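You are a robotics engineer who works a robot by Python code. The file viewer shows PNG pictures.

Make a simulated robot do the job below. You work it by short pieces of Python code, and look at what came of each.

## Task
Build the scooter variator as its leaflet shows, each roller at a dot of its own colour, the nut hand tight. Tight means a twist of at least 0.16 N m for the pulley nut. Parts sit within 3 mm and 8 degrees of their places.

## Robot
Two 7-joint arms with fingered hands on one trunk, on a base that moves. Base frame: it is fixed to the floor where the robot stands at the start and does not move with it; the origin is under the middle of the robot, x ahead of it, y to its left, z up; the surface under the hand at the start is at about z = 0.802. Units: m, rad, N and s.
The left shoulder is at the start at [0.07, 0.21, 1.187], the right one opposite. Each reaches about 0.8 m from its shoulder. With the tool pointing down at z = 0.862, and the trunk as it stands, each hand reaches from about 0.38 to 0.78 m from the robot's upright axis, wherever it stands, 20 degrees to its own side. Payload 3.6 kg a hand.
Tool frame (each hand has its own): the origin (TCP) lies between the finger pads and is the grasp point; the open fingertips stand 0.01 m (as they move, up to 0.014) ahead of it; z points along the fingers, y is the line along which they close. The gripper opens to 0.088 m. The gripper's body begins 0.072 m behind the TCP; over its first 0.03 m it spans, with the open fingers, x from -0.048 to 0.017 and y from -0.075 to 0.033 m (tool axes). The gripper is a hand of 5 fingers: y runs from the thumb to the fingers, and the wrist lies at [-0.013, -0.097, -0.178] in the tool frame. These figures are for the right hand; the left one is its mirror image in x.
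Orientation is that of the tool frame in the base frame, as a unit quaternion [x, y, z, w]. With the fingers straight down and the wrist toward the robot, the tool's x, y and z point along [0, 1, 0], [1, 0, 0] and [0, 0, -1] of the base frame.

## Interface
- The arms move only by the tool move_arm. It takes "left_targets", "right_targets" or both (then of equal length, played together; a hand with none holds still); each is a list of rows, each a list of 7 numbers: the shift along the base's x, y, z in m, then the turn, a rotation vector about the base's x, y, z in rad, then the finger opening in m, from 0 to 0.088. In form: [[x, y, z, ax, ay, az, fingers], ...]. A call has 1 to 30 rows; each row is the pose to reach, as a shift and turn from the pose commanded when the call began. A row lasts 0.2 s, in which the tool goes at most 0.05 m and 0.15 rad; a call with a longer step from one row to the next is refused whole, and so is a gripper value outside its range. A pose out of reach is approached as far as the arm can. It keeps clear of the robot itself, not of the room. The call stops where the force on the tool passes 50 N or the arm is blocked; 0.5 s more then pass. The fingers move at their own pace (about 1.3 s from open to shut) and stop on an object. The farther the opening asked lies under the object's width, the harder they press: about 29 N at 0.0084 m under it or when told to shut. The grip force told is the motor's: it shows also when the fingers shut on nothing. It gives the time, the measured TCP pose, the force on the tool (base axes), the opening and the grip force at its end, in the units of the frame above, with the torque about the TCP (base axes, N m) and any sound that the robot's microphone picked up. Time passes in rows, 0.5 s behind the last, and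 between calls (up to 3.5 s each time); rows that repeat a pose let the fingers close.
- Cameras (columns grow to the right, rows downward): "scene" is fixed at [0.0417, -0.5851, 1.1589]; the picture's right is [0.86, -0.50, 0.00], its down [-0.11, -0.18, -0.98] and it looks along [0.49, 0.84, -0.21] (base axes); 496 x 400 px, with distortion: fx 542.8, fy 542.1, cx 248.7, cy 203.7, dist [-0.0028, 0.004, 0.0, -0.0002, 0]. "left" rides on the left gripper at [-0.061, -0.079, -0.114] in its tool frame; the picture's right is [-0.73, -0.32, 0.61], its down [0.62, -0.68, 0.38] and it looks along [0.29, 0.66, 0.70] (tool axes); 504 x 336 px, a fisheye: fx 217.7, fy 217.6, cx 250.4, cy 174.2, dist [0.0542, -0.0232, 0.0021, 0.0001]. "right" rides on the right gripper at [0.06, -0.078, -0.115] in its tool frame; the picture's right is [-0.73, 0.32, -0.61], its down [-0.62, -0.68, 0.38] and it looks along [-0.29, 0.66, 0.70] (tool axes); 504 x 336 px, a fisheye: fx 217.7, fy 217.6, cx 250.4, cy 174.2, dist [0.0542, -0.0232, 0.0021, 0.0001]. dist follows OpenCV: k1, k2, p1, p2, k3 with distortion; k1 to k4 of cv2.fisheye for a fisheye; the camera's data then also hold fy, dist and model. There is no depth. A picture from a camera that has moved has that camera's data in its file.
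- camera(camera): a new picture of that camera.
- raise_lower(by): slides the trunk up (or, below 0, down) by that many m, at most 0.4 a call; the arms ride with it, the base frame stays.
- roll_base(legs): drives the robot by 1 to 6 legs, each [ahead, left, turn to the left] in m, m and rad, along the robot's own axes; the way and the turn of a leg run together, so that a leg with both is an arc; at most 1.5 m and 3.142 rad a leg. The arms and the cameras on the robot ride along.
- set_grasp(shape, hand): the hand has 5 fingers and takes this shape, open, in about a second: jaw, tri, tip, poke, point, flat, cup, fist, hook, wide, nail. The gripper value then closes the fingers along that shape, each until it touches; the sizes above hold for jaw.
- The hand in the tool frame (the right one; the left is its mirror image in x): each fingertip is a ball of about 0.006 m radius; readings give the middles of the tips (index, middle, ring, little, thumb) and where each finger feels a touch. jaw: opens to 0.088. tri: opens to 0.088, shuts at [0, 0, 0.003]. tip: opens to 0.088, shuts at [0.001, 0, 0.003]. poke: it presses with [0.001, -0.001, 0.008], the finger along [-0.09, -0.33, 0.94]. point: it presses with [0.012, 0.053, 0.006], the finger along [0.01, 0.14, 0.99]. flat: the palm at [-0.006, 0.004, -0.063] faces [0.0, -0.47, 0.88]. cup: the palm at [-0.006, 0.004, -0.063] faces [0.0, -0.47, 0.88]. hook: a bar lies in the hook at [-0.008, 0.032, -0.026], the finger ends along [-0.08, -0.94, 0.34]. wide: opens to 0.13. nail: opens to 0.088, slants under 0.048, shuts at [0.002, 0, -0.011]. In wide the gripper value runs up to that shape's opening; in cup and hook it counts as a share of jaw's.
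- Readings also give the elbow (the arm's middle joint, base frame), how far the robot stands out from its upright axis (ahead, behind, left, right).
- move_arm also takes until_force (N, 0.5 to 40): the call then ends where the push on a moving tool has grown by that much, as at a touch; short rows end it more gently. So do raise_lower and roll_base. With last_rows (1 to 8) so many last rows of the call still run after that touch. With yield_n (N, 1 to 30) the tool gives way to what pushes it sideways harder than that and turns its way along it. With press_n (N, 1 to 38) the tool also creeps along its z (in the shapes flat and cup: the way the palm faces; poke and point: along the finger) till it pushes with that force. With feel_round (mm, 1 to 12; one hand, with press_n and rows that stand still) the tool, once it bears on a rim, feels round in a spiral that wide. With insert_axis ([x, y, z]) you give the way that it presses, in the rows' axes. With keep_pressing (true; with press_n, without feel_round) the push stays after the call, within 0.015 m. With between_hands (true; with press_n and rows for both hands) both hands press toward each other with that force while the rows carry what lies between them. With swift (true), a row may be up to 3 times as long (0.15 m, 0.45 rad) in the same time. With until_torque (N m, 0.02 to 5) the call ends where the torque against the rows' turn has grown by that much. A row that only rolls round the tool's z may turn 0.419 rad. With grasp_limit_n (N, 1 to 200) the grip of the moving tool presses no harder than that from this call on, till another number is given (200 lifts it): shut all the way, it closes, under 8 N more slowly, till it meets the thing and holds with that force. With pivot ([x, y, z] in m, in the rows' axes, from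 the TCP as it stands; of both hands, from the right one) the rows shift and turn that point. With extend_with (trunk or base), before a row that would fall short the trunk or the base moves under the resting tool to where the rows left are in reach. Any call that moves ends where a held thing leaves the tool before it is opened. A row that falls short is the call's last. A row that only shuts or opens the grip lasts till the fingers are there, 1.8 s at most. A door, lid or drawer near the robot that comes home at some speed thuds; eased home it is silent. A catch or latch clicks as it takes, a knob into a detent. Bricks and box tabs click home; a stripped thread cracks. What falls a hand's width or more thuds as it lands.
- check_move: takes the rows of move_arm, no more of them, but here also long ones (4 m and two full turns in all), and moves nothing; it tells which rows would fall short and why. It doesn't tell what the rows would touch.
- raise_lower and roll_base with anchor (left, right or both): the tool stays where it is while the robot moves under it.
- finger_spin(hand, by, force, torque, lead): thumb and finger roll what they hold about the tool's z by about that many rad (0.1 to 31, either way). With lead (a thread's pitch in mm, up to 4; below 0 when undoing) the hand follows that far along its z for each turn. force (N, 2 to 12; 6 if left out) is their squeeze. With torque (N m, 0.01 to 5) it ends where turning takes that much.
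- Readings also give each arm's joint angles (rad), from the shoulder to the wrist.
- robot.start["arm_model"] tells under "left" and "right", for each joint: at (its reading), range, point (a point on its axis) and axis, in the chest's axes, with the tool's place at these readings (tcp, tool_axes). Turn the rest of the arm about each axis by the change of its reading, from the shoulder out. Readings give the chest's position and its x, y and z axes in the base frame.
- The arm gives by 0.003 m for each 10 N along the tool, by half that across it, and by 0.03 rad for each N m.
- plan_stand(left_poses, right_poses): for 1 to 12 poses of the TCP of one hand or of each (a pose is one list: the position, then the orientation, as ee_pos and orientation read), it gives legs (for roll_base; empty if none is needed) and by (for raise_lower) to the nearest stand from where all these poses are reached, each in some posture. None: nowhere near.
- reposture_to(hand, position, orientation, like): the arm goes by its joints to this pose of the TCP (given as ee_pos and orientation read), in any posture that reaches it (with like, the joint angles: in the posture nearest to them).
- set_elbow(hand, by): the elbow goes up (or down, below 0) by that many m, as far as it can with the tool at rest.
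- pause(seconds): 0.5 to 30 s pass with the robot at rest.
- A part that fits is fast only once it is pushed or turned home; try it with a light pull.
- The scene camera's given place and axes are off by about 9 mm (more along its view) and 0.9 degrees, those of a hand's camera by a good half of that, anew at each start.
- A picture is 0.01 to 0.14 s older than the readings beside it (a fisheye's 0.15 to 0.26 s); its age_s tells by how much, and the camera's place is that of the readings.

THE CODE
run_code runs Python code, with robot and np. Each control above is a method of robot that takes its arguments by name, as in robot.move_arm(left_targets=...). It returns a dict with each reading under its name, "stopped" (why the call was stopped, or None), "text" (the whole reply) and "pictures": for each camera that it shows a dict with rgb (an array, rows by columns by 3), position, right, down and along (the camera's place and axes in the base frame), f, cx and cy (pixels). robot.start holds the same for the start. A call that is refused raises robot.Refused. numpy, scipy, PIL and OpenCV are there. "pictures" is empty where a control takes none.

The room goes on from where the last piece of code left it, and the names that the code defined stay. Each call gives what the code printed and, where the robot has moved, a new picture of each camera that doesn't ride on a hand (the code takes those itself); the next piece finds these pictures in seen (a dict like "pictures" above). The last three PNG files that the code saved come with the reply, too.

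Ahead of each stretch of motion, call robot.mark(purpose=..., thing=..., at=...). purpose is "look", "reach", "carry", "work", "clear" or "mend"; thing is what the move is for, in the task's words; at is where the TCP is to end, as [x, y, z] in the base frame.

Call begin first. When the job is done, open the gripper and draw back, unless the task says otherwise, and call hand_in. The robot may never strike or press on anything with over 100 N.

Request:
begin()

```text
The code runs in /workdir/runs/start0.
time: 0.0
left_ee_pos: [0.3986, 0.2855, 1.0673]
left_orientation: [0.708, 0.706, 0.0, 0.0]
left_force: [-0.2, 0.0, 0.2]
left_ft_torque: [-0.01, 0.01, -0.01]
left_finger_gap: 0.0874
left_finger_force: 0.0
left_shape: jaw
left_fingertips: [[-0.0051, 0.0492, 0.0025], [0.009, 0.05, 0.0025], [0.0232, 0.0497, -0.0005], [0.0372, 0.0476, -0.0158], [-0.0001, -0.0493, 0.0006]]
left_joint angles: [0.754, 1.496, -0.475, 2.473, 1.232, -1.407, 0.953]
left_elbow: [0.115, 0.5191, 1.1788]
right_ee_pos: [0.552, -0.1402, 1.1222]
right_orientation: [0.707, 0.707, 0.0, -0.001]
right_force: [-1.1, -0.2, 0.3]
right_ft_torque: [0.02, 0.0, 0.0]
right_finger_gap: 0.0877
right_finger_force: 0.0
right_shape: jaw
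right_fingertips: [[0.0048, 0.048, 0.0017], [-0.0089, 0.0502, 0.0033], [-0.0229, 0.0501, -0.0003], [-0.0364, 0.0482, -0.0157], [-0.0005, -0.0503, 0.0007]]
right_joint angles: [1.868, 0.763, -1.576, 1.869, 1.253, -1.412, 1.134]
right_elbow: [0.3039, -0.4007, 1.2566]
trunk travel left (down, up): [-0.722, 0.217]
robot x, y, heading: [-0.0006, -0.004, -0.004]
stands out: [0.615, 0.267, 0.584, 0.463]
chest position: [0.0031, -0.0004, 1.1863]
chest axes: [[1.0, 0.0, -0.0023], [0.0, 1.0, -0.0006], [0.0023, 0.0006, 1.0]]
at 0 s; pictures: scene
```

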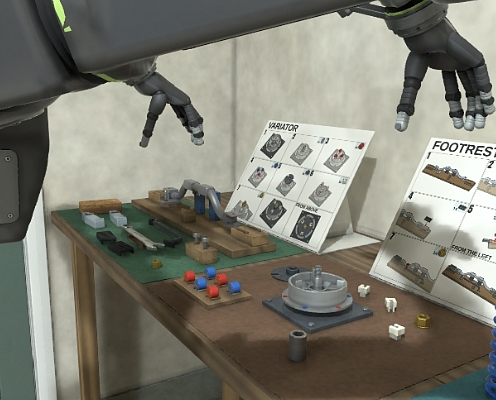

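```python
from PIL import Image
import cv2, json
print(robot.start.keys())
def save(p,name,s=2):
    im=Image.fromarray(p['rgb']); im=im.resize((im.width*s,im.height*s),Image.LANCZOS); im.save(name)
P={}
for c in ['scene','left','right']:
    r=robot.camera(camera=c); p=r['pictures'][c]; P[c]=p
    print(c,{k:v for k,v in p.items() if k!='rgb'})
    save(p,c+'.png',3 if c=='scene' else 2)
print(robot.start['arm_model'])
```

```text
dict_keys(['stopped', 'text', 'time', 'left_ee_pos', 'left_orientation', 'left_force', 'left_ft_torque', 'left_finger_gap', 'left_finger_force', 'left_shape', 'left_fingertips', 'left_joint angles', 'left_elbow', 'right_ee_pos', 'right_orientation', 'right_force', 'right_ft_torque', 'right_finger_gap', 'right_finger_force', 'right_shape', 'right_fingertips', 'right_joint angles', 'right_elbow', 'trunk travel left (down, up)', 'robot x, y, heading', 'stands out', 'chest position', 'chest axes', 'pictures', 'arm_model'])
scene {'position': array([ 0.0417, -0.5851,  1.1589]), 'right': array([ 0.8634, -0.5046,  0.    ]), 'down': array([-0.108 , -0.1848, -0.9768]), 'along': array([ 0.4929,  0.8433, -0.2141]), 'f': 542.8, 'cx': 248.7, 'cy': 203.7, 'fy': 542.1, 'dist': array([-0.0028,  0.004 ,  0.    , -0.0002,  0.    ]), 'model': 'radial', 'age_s': 0.102}
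left {'position': array([0.3196, 0.225 , 1.1808]), 'right': array([-0.3241, -0.7274, -0.6049]), 'down': array([-0.6814,  0.6231, -0.3841]), 'along': array([ 0.6562,  0.2876, -0.6975]), 'f': 217.7, 'cx': 250.4, 'cy': 174.2, 'fy': 217.6, 'dist': array([ 0.0542, -0.0232,  0.0021,  0.0001]), 'model': 'fisheye', 'age_s': 0.205}
right {'position': array([ 0.4728, -0.0814,  1.238 ]), 'right': array([ 0.3227, -0.7257,  0.6077]), 'down': array([-0.6827, -0.6232, -0.3817]), 'along': array([ 0.6556, -0.2917, -0.6965]), 'f': 217.7, 'cx': 250.4, 'cy': 174.2, 'fy': 217.6, 'dist': array([ 0.0542, -0.0232,  0.0021,  0.0001]), 'model': 'fisheye', 'age_s': 0.185}
{'left': {'at': [0.75416, 1.49627, -0.47508, 2.474, 1.23238, -1.40621, 0.95312], 'range': [[-1.15192, 2.96706], [-0.40143, 2.56563], [-2.56563, 2.56563], [0.03491, 2.51327], [-2.86234, 2.86234], [-1.41372, 1.41372], [-3.00197, 3.00197]], 'point': [[0.0673, 0.1417, 0.0004], [0.0673, 0.2096, 0.0004], [0.072, 0.3014, -0.0045], [0.1109, 0.5145, -0.0079], [0.1854, 0.4568, 0.0175], [0.2951, 0.2975, 0.06], [0.3284, 0.2975, 0.0162]], 'axis': [[0.0, -1.0, -0.0006], [0.7273, -0.0004, 0.6863], [-0.051, -0.9973, 0.0535], [0.276, -0.0656, -0.9589], [-0.5542, 0.8043, -0.2145], [-0.6491, -0.5789, -0.4935], [-0.6048, -0.0007, 0.7964]], 'slides': [False, False, False, False, False, False, False], 'tcp': [0.3927, 0.285, -0.1175], 'tool_axes': [[-0.0001, 1.0, 0.0008], [1.0, 0.0001, 0.0037], [0.0037, 0.0008, -1.0]]}, 'right': {'at': [1.86715, 0.76201, -1.57656, 1.87012, 1.25227, -1.41232, 1.13499], 'range': [[-1.15192, 2.96706], [-0.40143, 2.56563], [-2.56563, 2.56563], [0.03491, 2.51327], [-2.86234, 2.86234], [-1.41372, 1.41372], [-3.00197, 3.00197]], 'point': [[0.0673, -0.1431, 0.0002], [0.0673, -0.211, 0.0002], [0.1309, -0.2745, 0.0197], [0.2986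, -0.4018, 0.0711], [0.3634, -0.3314, 0.0905], [0.4482, -0.1542, 0.1156], [0.4815, -0.1542, 0.0718]], 'axis': [[0.0, -1.0, -0.0006], [0.2943, 0.0006, -0.9557], [0.6914, -0.6905, 0.2125], [-0.2905, 0.0036, 0.9569], [0.4282, 0.8948, 0.1266], [0.7217, -0.423, 0.5479], [0.6046, -0.0002, -0.7965]], 'slides': [False, False, False, False, False, False, False], 'tcp': [0.5458, -0.1416, -0.0619], 'tool_axes': [[0.0008, 1.0, 0.0004], [1.0, -0.0008, 0.0035], [0.0035, 0.0004, -1.0]]}}
at 0 s; pictures: scene.png, left.png, right.png
```

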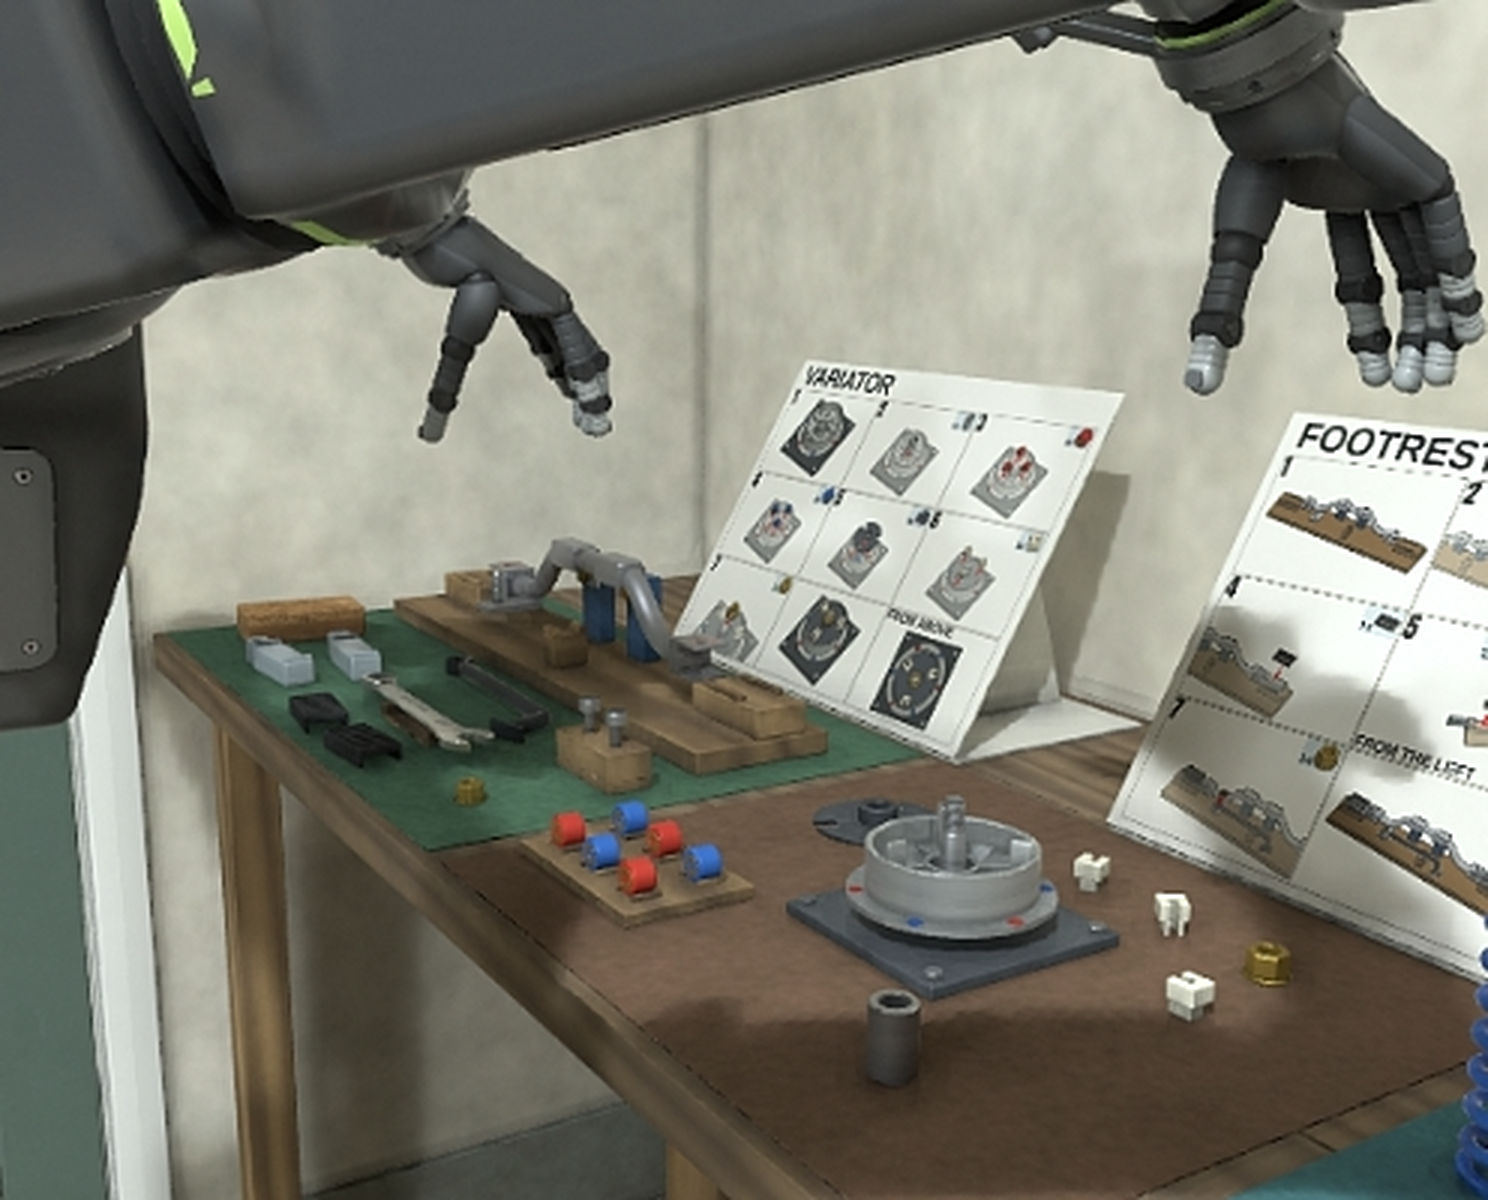

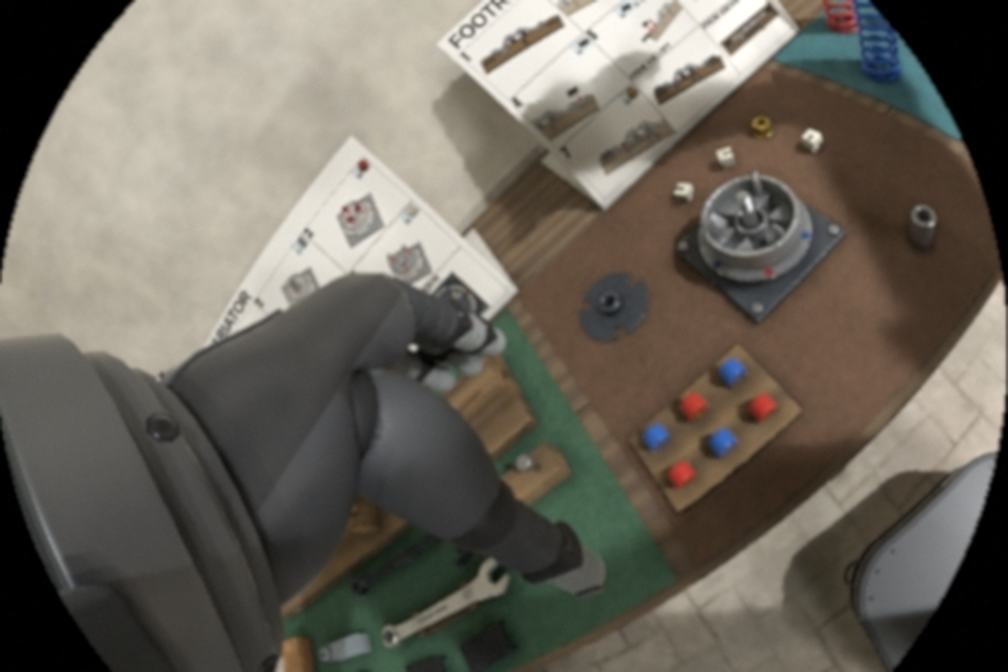

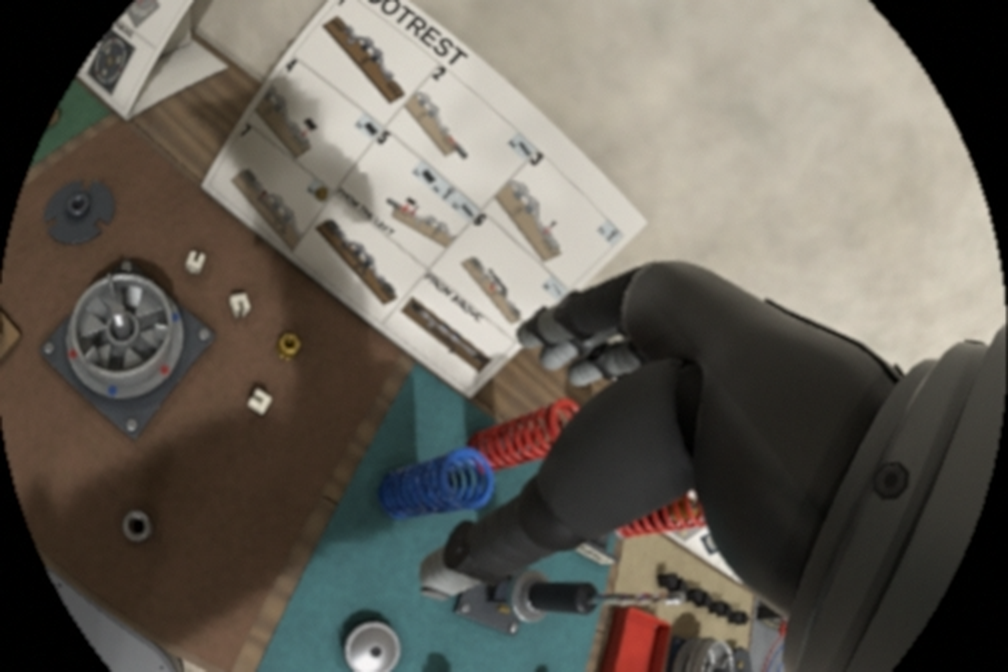

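```python
def crop(p,box,name,s=8):
    im=Image.fromarray(p['rgb'] if isinstance(p,dict) else p).crop(box); im=im.resize((im.width*s,im.height*s),Image.BICUBIC); im.save(name)
ims=[robot.camera(camera='scene')['pictures']['scene']['rgb'].astype(float) for i in range(6)]
print([np.abs(i-ims[0]).mean() for i in ims])
avg=np.mean(ims,0).astype(np.uint8)
src=np.float32([[807,361],[1125,394],[956,760],[652,655]])/3
H=cv2.getPerspectiveTransform(src,np.float32([[0,0],[1400,0],[1400,1100],[0,1100]]))
Image.fromarray(cv2.warpPerspective(avg,H,(1400,1100),flags=cv2.INTER_CUBIC)).save('leaf.png')
crop(avg,(255,255,440,370),'parts.png',8)
crop(avg,(165,255,260,315),'rollers.png',12)
```

```text
[np.float64(0.0), np.float64(0.8347463037634408), np.float64(0.8359963037634408), np.float64(0.8340893817204301), np.float64(0.8362819220430108), np.float64(0.8349630376344086)]
at 0 s; pictures: leaf.png, parts.png, rollers.png
```

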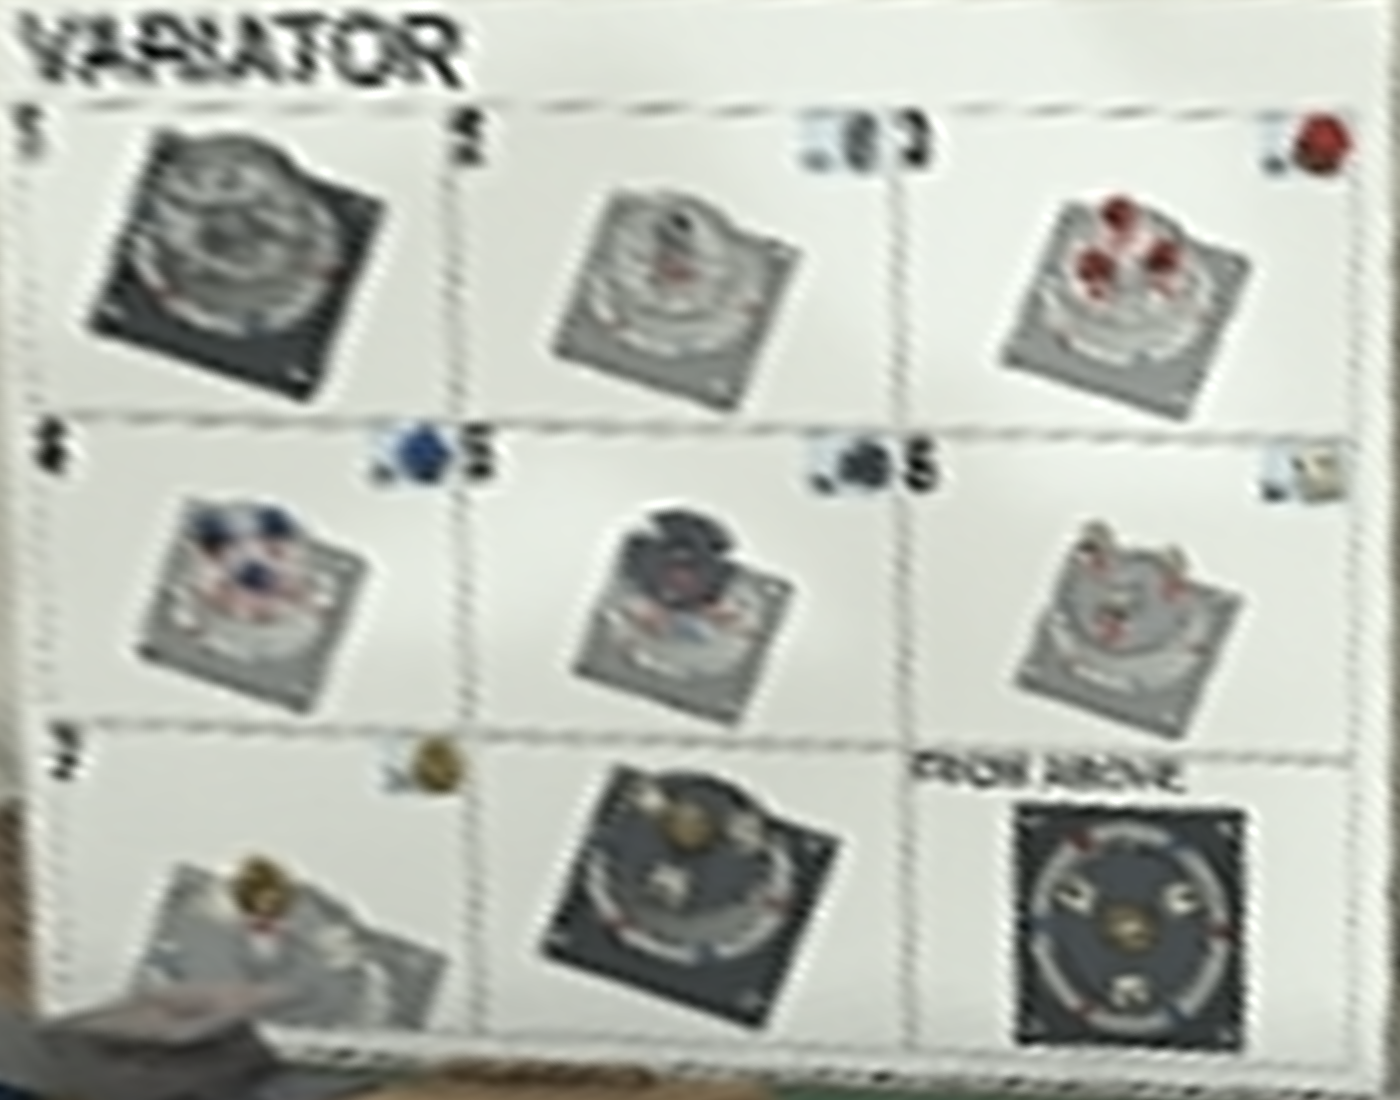

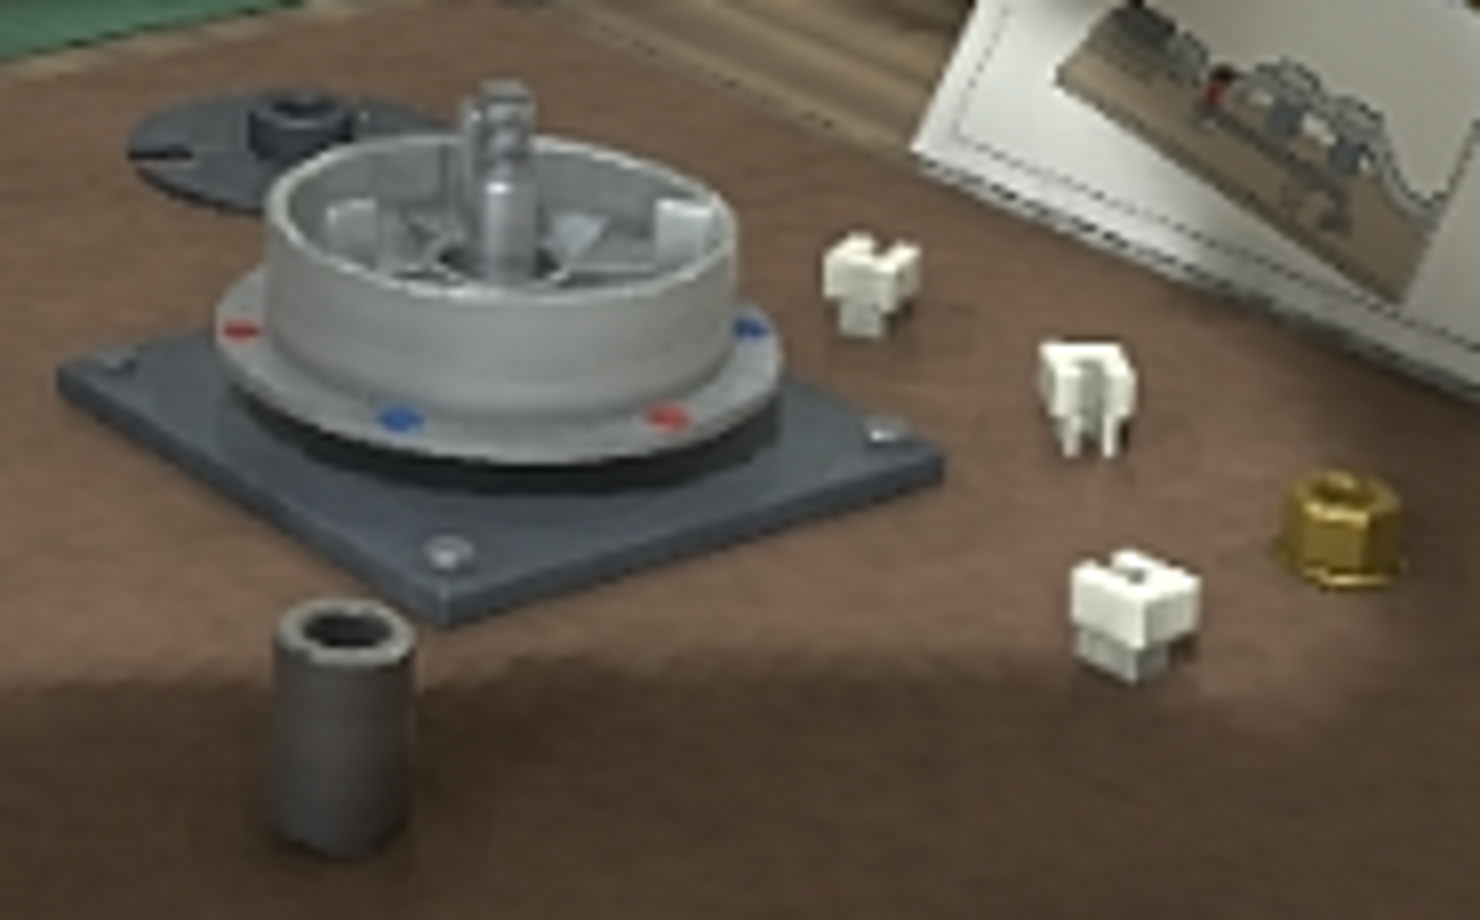

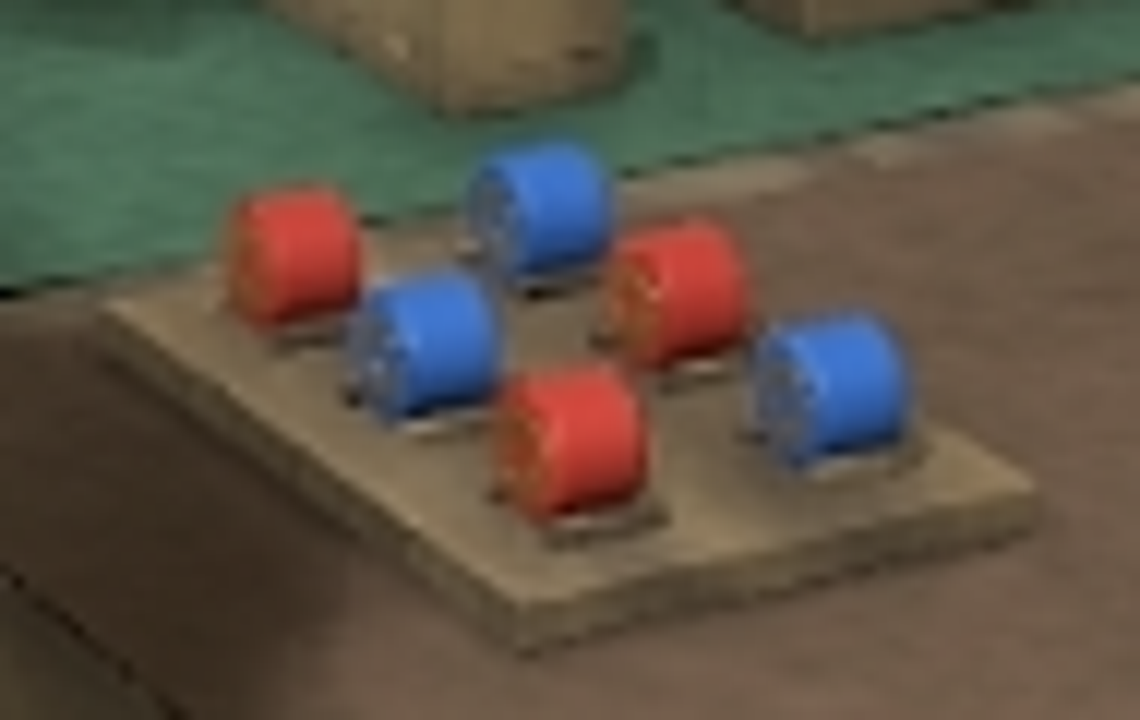

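```python
def grab(c,n=5):
    ps=[robot.camera(camera=c)['pictures'][c] for i in range(n)]
    p=dict(ps[-1]); p['rgb']=np.mean([q['rgb'].astype(float) for q in ps],0).round().astype(np.uint8); return p
def camR(p): return np.array([p['right'],p['down'],p['along']],float)
def proj(p,X):
    X=np.atleast_2d(np.array(X,float)); Y=(X-p['position'])@camR(p).T
    d=p['dist']
    if p['model']=='fisheye':
        r=np.hypot(Y[:,0],Y[:,1]); th=np.arctan2(r,Y[:,2]); td=th*(1+d[0]*th**2+d[1]*th**4+d[2]*th**6+d[3]*th**8)
        x=Y[:,0]/np.maximum(r,1e-12)*td; y=Y[:,1]/np.maximum(r,1e-12)*td
    else:
        x=Y[:,0]/Y[:,2]; y=Y[:,1]/Y[:,2]; r2=x*x+y*y; k=1+d[0]*r2+d[1]*r2*r2+d[4]*r2**3
        x,y=x*k+2*d[2]*x*y+d[3]*(r2+2*x*x), y*k+d[2]*(r2+2*y*y)+2*d[3]*x*y
    return np.c_[p['f']*x+p['cx'],p['fy']*y+p['cy']]
def ray(p,uv):
    uv=np.atleast_2d(np.array(uv,float)); x=(uv[:,0]-p['cx'])/p['f']; y=(uv[:,1]-p['cy'])/p['fy']; d=p['dist']
    if p['model']=='fisheye':
        td=np.hypot(x,y); th=td.copy()
        for i in range(30): th=td/(1+d[0]*th**2+d[1]*th**4+d[2]*th**6+d[3]*th**8)
        s=np.sin(th)/np.maximum(td,1e-12); v=np.c_[x*s,y*s,np.cos(th)]
    else:
        K=np.array([[p['f'],0,p['cx']],[0,p['fy'],p['cy']],[0,0,1]]); u=cv2.undistortPoints(uv.reshape(-1,1,2),K,np.array(d)).reshape(-1,2); v=np.c_[u,np.ones(len(u))]
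    v=v@camR(p); return v/np.linalg.norm(v,axis=1)[:,None]
def onz(p,uv,z):
    v=ray(p,uv); t=(z-p['position'][2])/v[:,2]; return p['position']+v*t[:,None]
def tri(obs):
    A=np.zeros((3,3));b=np.zeros(3)
    for p,uv in obs:
        v=ray(p,uv)[0]; M=np.eye(3)-np.outer(v,v); A+=M; b+=M@p['position']
    X=np.linalg.solve(A,b); return X,[np.round(proj(p,X)[0]-uv,1) for p,uv in obs]
from PIL import ImageDraw
def gcrop(p,box,name,s=8,pts=None,step=10,gamma=1.0):
    a=p['rgb']
    if gamma!=1: a=(255*(a/255.)**gamma).astype(np.uint8)
    im=Image.fromarray(a).crop(box); im=im.resize((im.width*s,im.height*s),Image.BICUBIC); d=ImageDraw.Draw(im)
    for u in range((box[0]//step+1)*step,box[2],step):
        x=(u-box[0]+.5)*s; d.line([x,0,x,8],fill=(255,255,0)); d.text((x+2,8),str(u),fill=(255,255,0))
    for v in range((box[1]//step+1)*step,box[3],step):
        y=(v-box[1]+.5)*s; d.line([0,y,8,y],fill=(255,255,0)); d.text((10,y-5),str(v),fill=(255,255,0))
    if pts is not None:
        for u,v in pts:
            x=(u-box[0]+.5)*s;y=(v-box[1]+.5)*s; d.ellipse([x-1.5,y-1.5,x+1.5,y+1.5],fill=(0,255,0))
    if name: im.save(name)
    return im
S0=grab('scene');L0=grab('left');R0=grab('right')
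gcrop(L0,(280,40,480,170),'a.png',7)
gcrop(R0,(10,80,170,280),'b.png',7)
gcrop(L0,(305,160,410,265),'c.png',10)
np.set_printoptions(precision=4,suppress=True,linewidth=150)
```

```text
at 0 s; pictures: a.png, b.png, c.png
```

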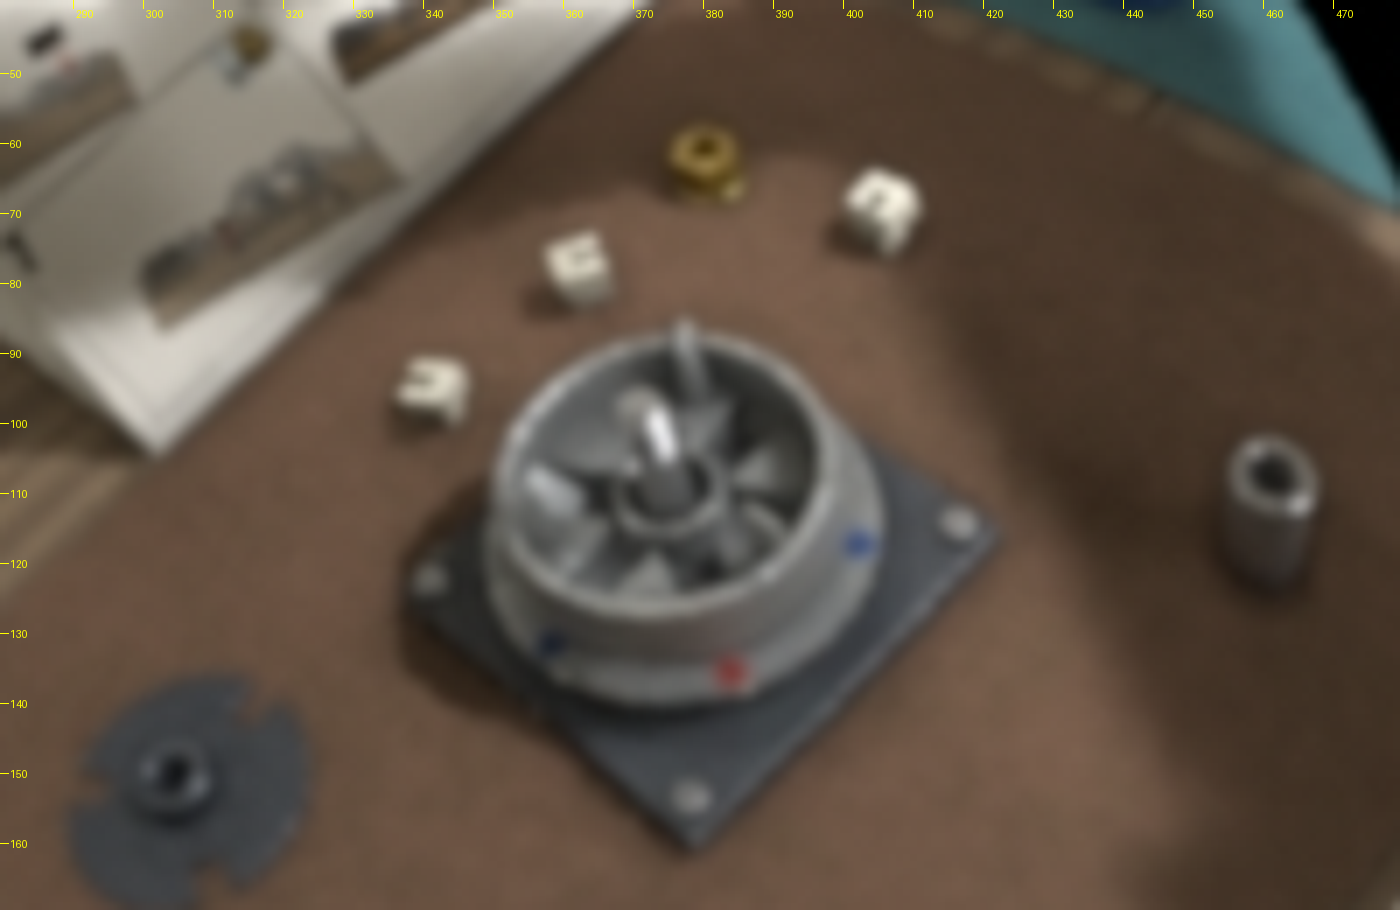

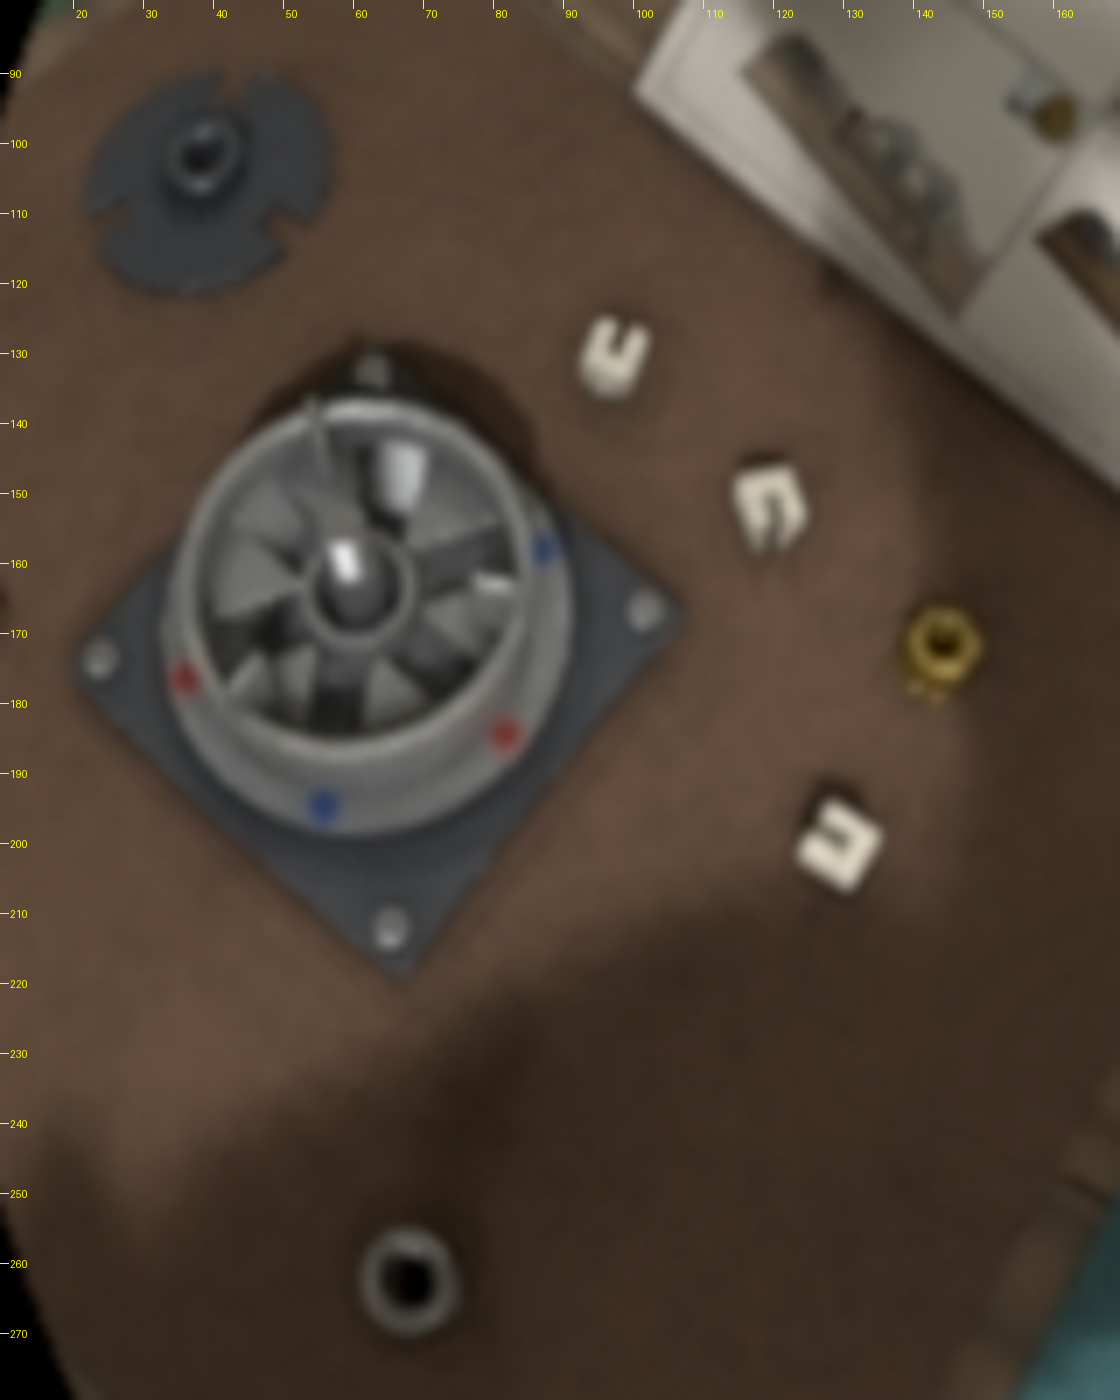

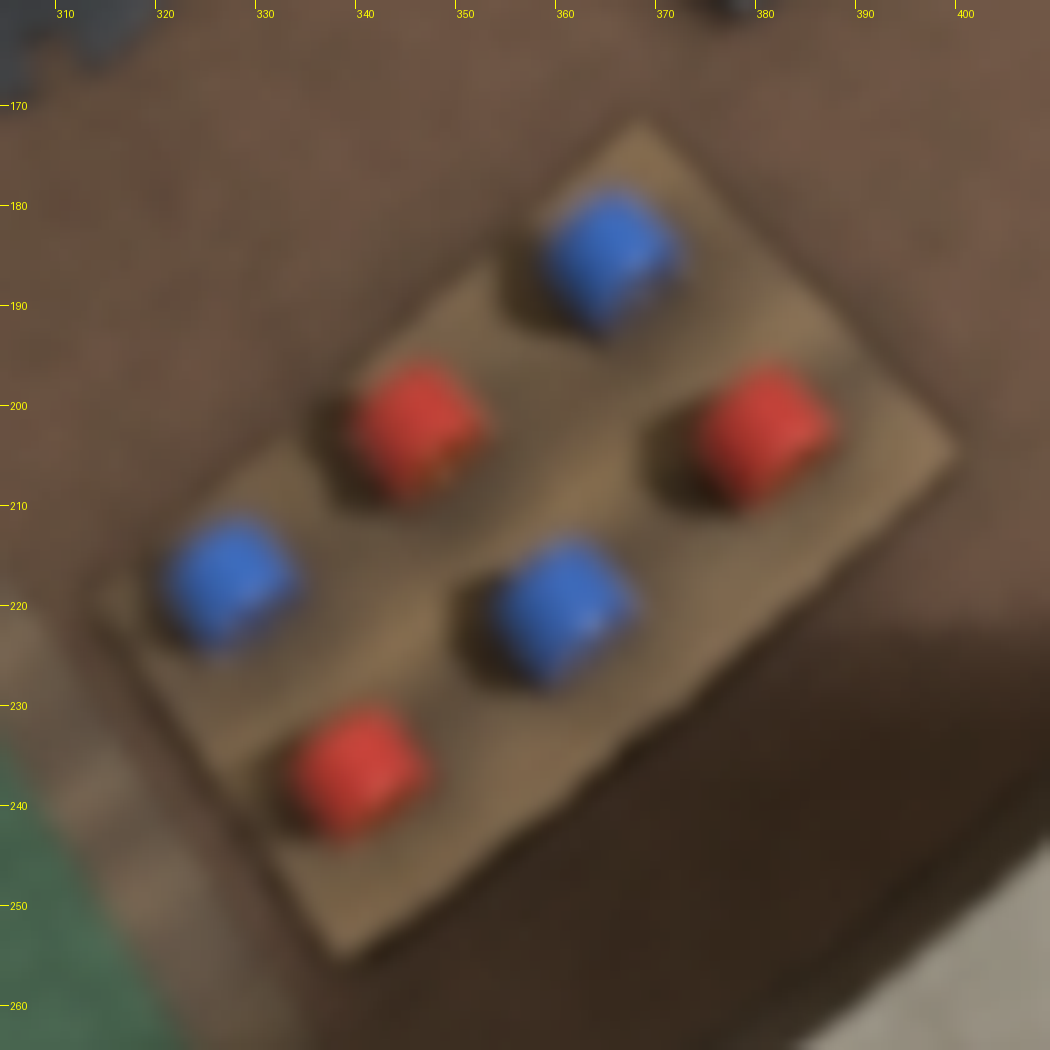

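```python
from scipy.spatial.transform import Rotation as Rot
from scipy.optimize import least_squares
S0['cam']='scene';L0['cam']='left';R0['cam']='right'
CAL={'scene':np.zeros(6),'left':np.zeros(6),'right':np.zeros(6)}
def cor(p,c=None):
    c=CAL[p['cam']] if c is None else c
    R=camR(p); U,_,V=np.linalg.svd(R); R=U@V
    q=dict(p); q['position']=p['position']+c[:3]@R
    R2=Rot.from_rotvec(c[3:]).as_matrix().T@R
    q['right'],q['down'],q['along']=R2; return q
VIEW={'S0':S0,'L0':L0,'R0':R0}
OBS={
'dA':{'S0':(284.5,295.6),'R0':(36.0,176.6),'L0':(383.8,135.5)},
'dB':{'S0':(304.5,306.75),'R0':(55.7,194.7),'L0':(402,117.2)},
'dC':{'S0':(338.0,306.6),'R0':(81.7,184.4)},
'dD':{'S0':(348.0,295.5),'R0':(87.1,158.1)},
's1':{'S0':(310.5,323.25),'R0':(65.3,211.8),'L0':(416.5,114)},
's2':{'S0':(365,308.6),'R0':(101.5,166.7)},
's3':{'S0':(269.25,299.25),'R0':(23.7,173.5),'L0':(378.2,153.2)},
's4':{'R0':(62.7,132.5),'L0':(340.8,122.3)},
'sleeve':{'S0':(297.9,333.25),'R0':(68,262.3),'L0':(461.3,107.5)},
'nut':{'S0':(422.25,316),'R0':(144.3,171.3),'L0':(380,61)},
'hub':{'S0':(292.25,267.6),'R0':(38.4,101.5),'L0':(304.5,150)},
'shaft':{'S0':(317.9,266),'L0':(370.5,97.3)},
'leafc':{'S0':(368.7,273.3),'L0':(302,104.7),'R0':(100.2,92.6)},
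'r1':{'S0':(188.8,276),'L0':(340.4,236.8)},
'b1':{'S0':(200,283.3),'L0':(360.8,220.6)},
'r2':{'S0':(212.2,291.3),'L0':(380.9,203)},
'b2':{'S0':(209.5,272),'L0':(327.5,217.8)},
'r3':{'S0':(221,278.9),'L0':(346.2,202.4)},
'b3':{'S0':(233.9,286.8),'L0':(365.6,185.4)},
}
def BA(extra=None,sig=0.4,verbose=True):
    names=list(OBS); cams=['scene','left','right']
    X0=np.array([tri([(cor(VIEW[v]),uv) for v,uv in OBS[n].items()])[0] for n in names])
    def res(x):
        C=dict(zip(cams,x[:18].reshape(3,6))); X=dict(zip(names,x[18:].reshape(-1,3))); r=[]
        V={k:cor(v,C[v['cam']]) for k,v in VIEW.items()}
        for n in names:
            for v,uv in OBS[n].items(): r+=list((proj(V[v],X[n])[0]-uv)/sig)
        r+=list(C['scene']/np.array([.005,.005,.008,.009,.009,.009]))
        for c in cams[1:]: r+=list(C[c]/np.array([.003,.003,.004,.005,.005,.005]))
        if extra: r+=list(extra(X,V))
        return np.array(r)
    s=least_squares(res,np.r_[np.concatenate([CAL[c] for c in cams]),X0.ravel()],x_scale=0.001)
    for i,c in enumerate(cams): CAL[c]=s.x[6*i:6*i+6]
    X=dict(zip(names,s.x[18:].reshape(-1,3)))
    if verbose:
        print('cost',s.cost,CAL)
        for n in names: print(n,X[n],{v:np.round(proj(cor(VIEW[v]),X[n])[0]-uv,1).tolist() for v,uv in OBS[n].items()})
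    return X
def ex(X,V):
    r=[]
    for g in (['dA','dB','dC','dD'],['s1','s2','s3','s4'],['r1','r2','r3','b1','b2','b3']):
        z=np.array([X[k][2] for k in g]); r+=list((z-z.mean())/0.0002)
    r.append((X['leafc'][2]-0.803)/0.002)
    return r
X=BA(ex)
```

```text
cost 18.29839567142795 {'scene': array([ 0.0073, -0.0037,  0.0007, -0.001 , -0.0065, -0.0129]), 'left': array([-0.0029, -0.001 , -0.0041,  0.0094, -0.0075,  0.0082]), 'right': array([-0.0032,  0.003 ,  0.0015, -0.0042, -0.0004, -0.0056])}
dA [0.5181 0.1064 0.8245] {'S0': [0.1, 0.2], 'R0': [-0.1, -0.3], 'L0': [0.2, 0.1]}
dB [0.5206 0.0542 0.8245] {'S0': [0.0, -0.0], 'R0': [0.0, -0.1], 'L0': [0.2, 0.1]}
dC [0.5671 0.0299 0.8245] {'S0': [-0.1, -0.1], 'R0': [0.1, 0.0]}
dD [0.6113 0.0582 0.8244] {'S0': [0.1, -0.1], 'R0': [-0.2, 0.1]}
s1 [0.5111 0.0238 0.8109] {'S0': [0.3, 0.2], 'R0': [0.1, 0.0], 'L0': [-0.0, 0.6]}
s2 [0.6227 0.0287 0.8107] {'S0': [0.1, -0.4], 'R0': [-0.1, 0.2]}
s3 [0.5062 0.1352 0.8108] {'S0': [-0.2, -0.3], 'R0': [0.3, 0.1], 'L0': [-0.0, -0.0]}
s4 [0.6193 0.1411 0.8108] {'R0': [0.0, 0.1], 'L0': [-0.1, 0.0]}
sleeve [ 0.4459 -0.0348  0.8347] {'S0': [0.1, 0.1], 'R0': [-0.2, 0.0], 'L0': [-0.0, -0.2]}
nut [ 0.6748 -0.043   0.8145] {'S0': [-0.0, -0.1], 'R0': [0.1, -0.1], 'L0': [0.2, 0.2]}
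hub [0.625  0.2407 0.8143] {'S0': [0.1, 0.1], 'R0': [-0.2, 0.2], 'L0': [-0.3, -0.2]}
shaft [0.5655 0.0827 0.8753] {'S0': [-0.0, 0.0], 'L0': [-0.0, -0.0]}
leafc [0.7566 0.1693 0.8024] {'S0': [-0.3, 0.3], 'L0': [-0.3, -0.6], 'R0': [-0.0, 0.0]}
r1 [0.4239 0.2802 0.819 ] {'S0': [0.1, -0.1], 'L0': [0.0, 0.1]}
b1 [0.4259 0.2366 0.819 ] {'S0': [-0.1, -0.0], 'L0': [-0.0, -0.1]}
r2 [0.4282 0.1924 0.819 ] {'S0': [-0.1, 0.0], 'L0': [-0.0, -0.1]}
b2 [0.4664 0.2814 0.819 ] {'S0': [0.1, 0.0], 'L0': [0.0, 0.1]}
r3 [0.4684 0.2385 0.819 ] {'S0': [-0.1, 0.1], 'L0': [-0.0, -0.1]}
b3 [0.4704 0.1934 0.819 ] {'S0': [-0.1, 0.0], 'L0': [-0.0, -0.1]}
at 0 s; pictures: none, as the robot has not moved
```

```python
def ortho(p,c,z,half,n=600,gamma=0.8,grid=0.01,docor=True):
    q=cor(p) if docor else p
    t=(np.arange(n)+.5)/n*2*half-half
    XX,YY=np.meshgrid(c[0]-t,c[1]-t,indexing='ij')  # up = +x, left = +y
    uv=proj(q,np.c_[XX.ravel(),YY.ravel(),np.full(n*n,z)]).astype(np.float32)
    a=cv2.remap(p['rgb'],uv[:,0].reshape(n,n),uv[:,1].reshape(n,n),cv2.INTER_CUBIC)
    a=(255*(a/255.)**gamma).astype(np.uint8)
    im=Image.fromarray(a); d=ImageDraw.Draw(im)
    for k in np.arange(np.ceil((c[0]-half)/grid),(c[0]+half)/grid):
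        r=(c[0]+half-k*grid)/(2*half)*n; d.line([0,r,8,r],fill=(255,255,0)); d.text((10,r-5),'%.0f'%(k*grid*1000),fill=(255,255,0))
    for k in np.arange(np.ceil((c[1]-half)/grid),(c[1]+half)/grid):
        r=(c[1]+half-k*grid)/(2*half)*n; d.line([r,0,r,8],fill=(255,255,0)); d.text((r-8,10),'%.0f'%(k*grid*1000),fill=(255,255,0))
    d.line([n/2-5,n/2,n/2+5,n/2],fill=(0,255,0)); d.line([n/2,n/2-5,n/2,n/2+5],fill=(0,255,0))
    return im
def tile(ims,name,cols=None):
    cols=cols or len(ims); w=max(i.width for i in ims);h=max(i.height for i in ims); rows=-(-len(ims)//cols)
    o=Image.new('RGB',(w*cols,h*rows))
    for k,i in enumerate(ims): o.paste(i,((k%cols)*w,(k//cols)*h))
    o.save(name)
C=np.array([0.5648,0.0824])
tile([ortho(R0,C,0.852,0.06,700),ortho(L0,C,0.852,0.06,700),ortho(R0,C,0.835,0.06,700),ortho(L0,C,0.835,0.06,700)],'a.png',2)
tile([ortho(R0,X['hub'],0.805,0.05,600),ortho(L0,X['hub'],0.805,0.05,600),ortho(R0,[0.655,0.02],0.818,0.09,600),ortho(L0,[0.655,0.02],0.818,0.09,600)],'b.png',2)
gcrop(S0,(278,258,358,318),'c.png',18,step=5)
for k in ['dA','dB','dC','dD']:
    d=X[k][:2]-C; print(k,np.hypot(*d),np.degrees(np.arctan2(d[1],d[0])))
```

```text
dA 0.05252876073315259 152.78623272247864
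dB 0.05240679725957547 -147.4103328069779
dC 0.052517195778119974 -87.52942545159425
dD 0.052429391031805696 -27.469692658238777
at 0 s; pictures: a.png, b.png, c.png
```

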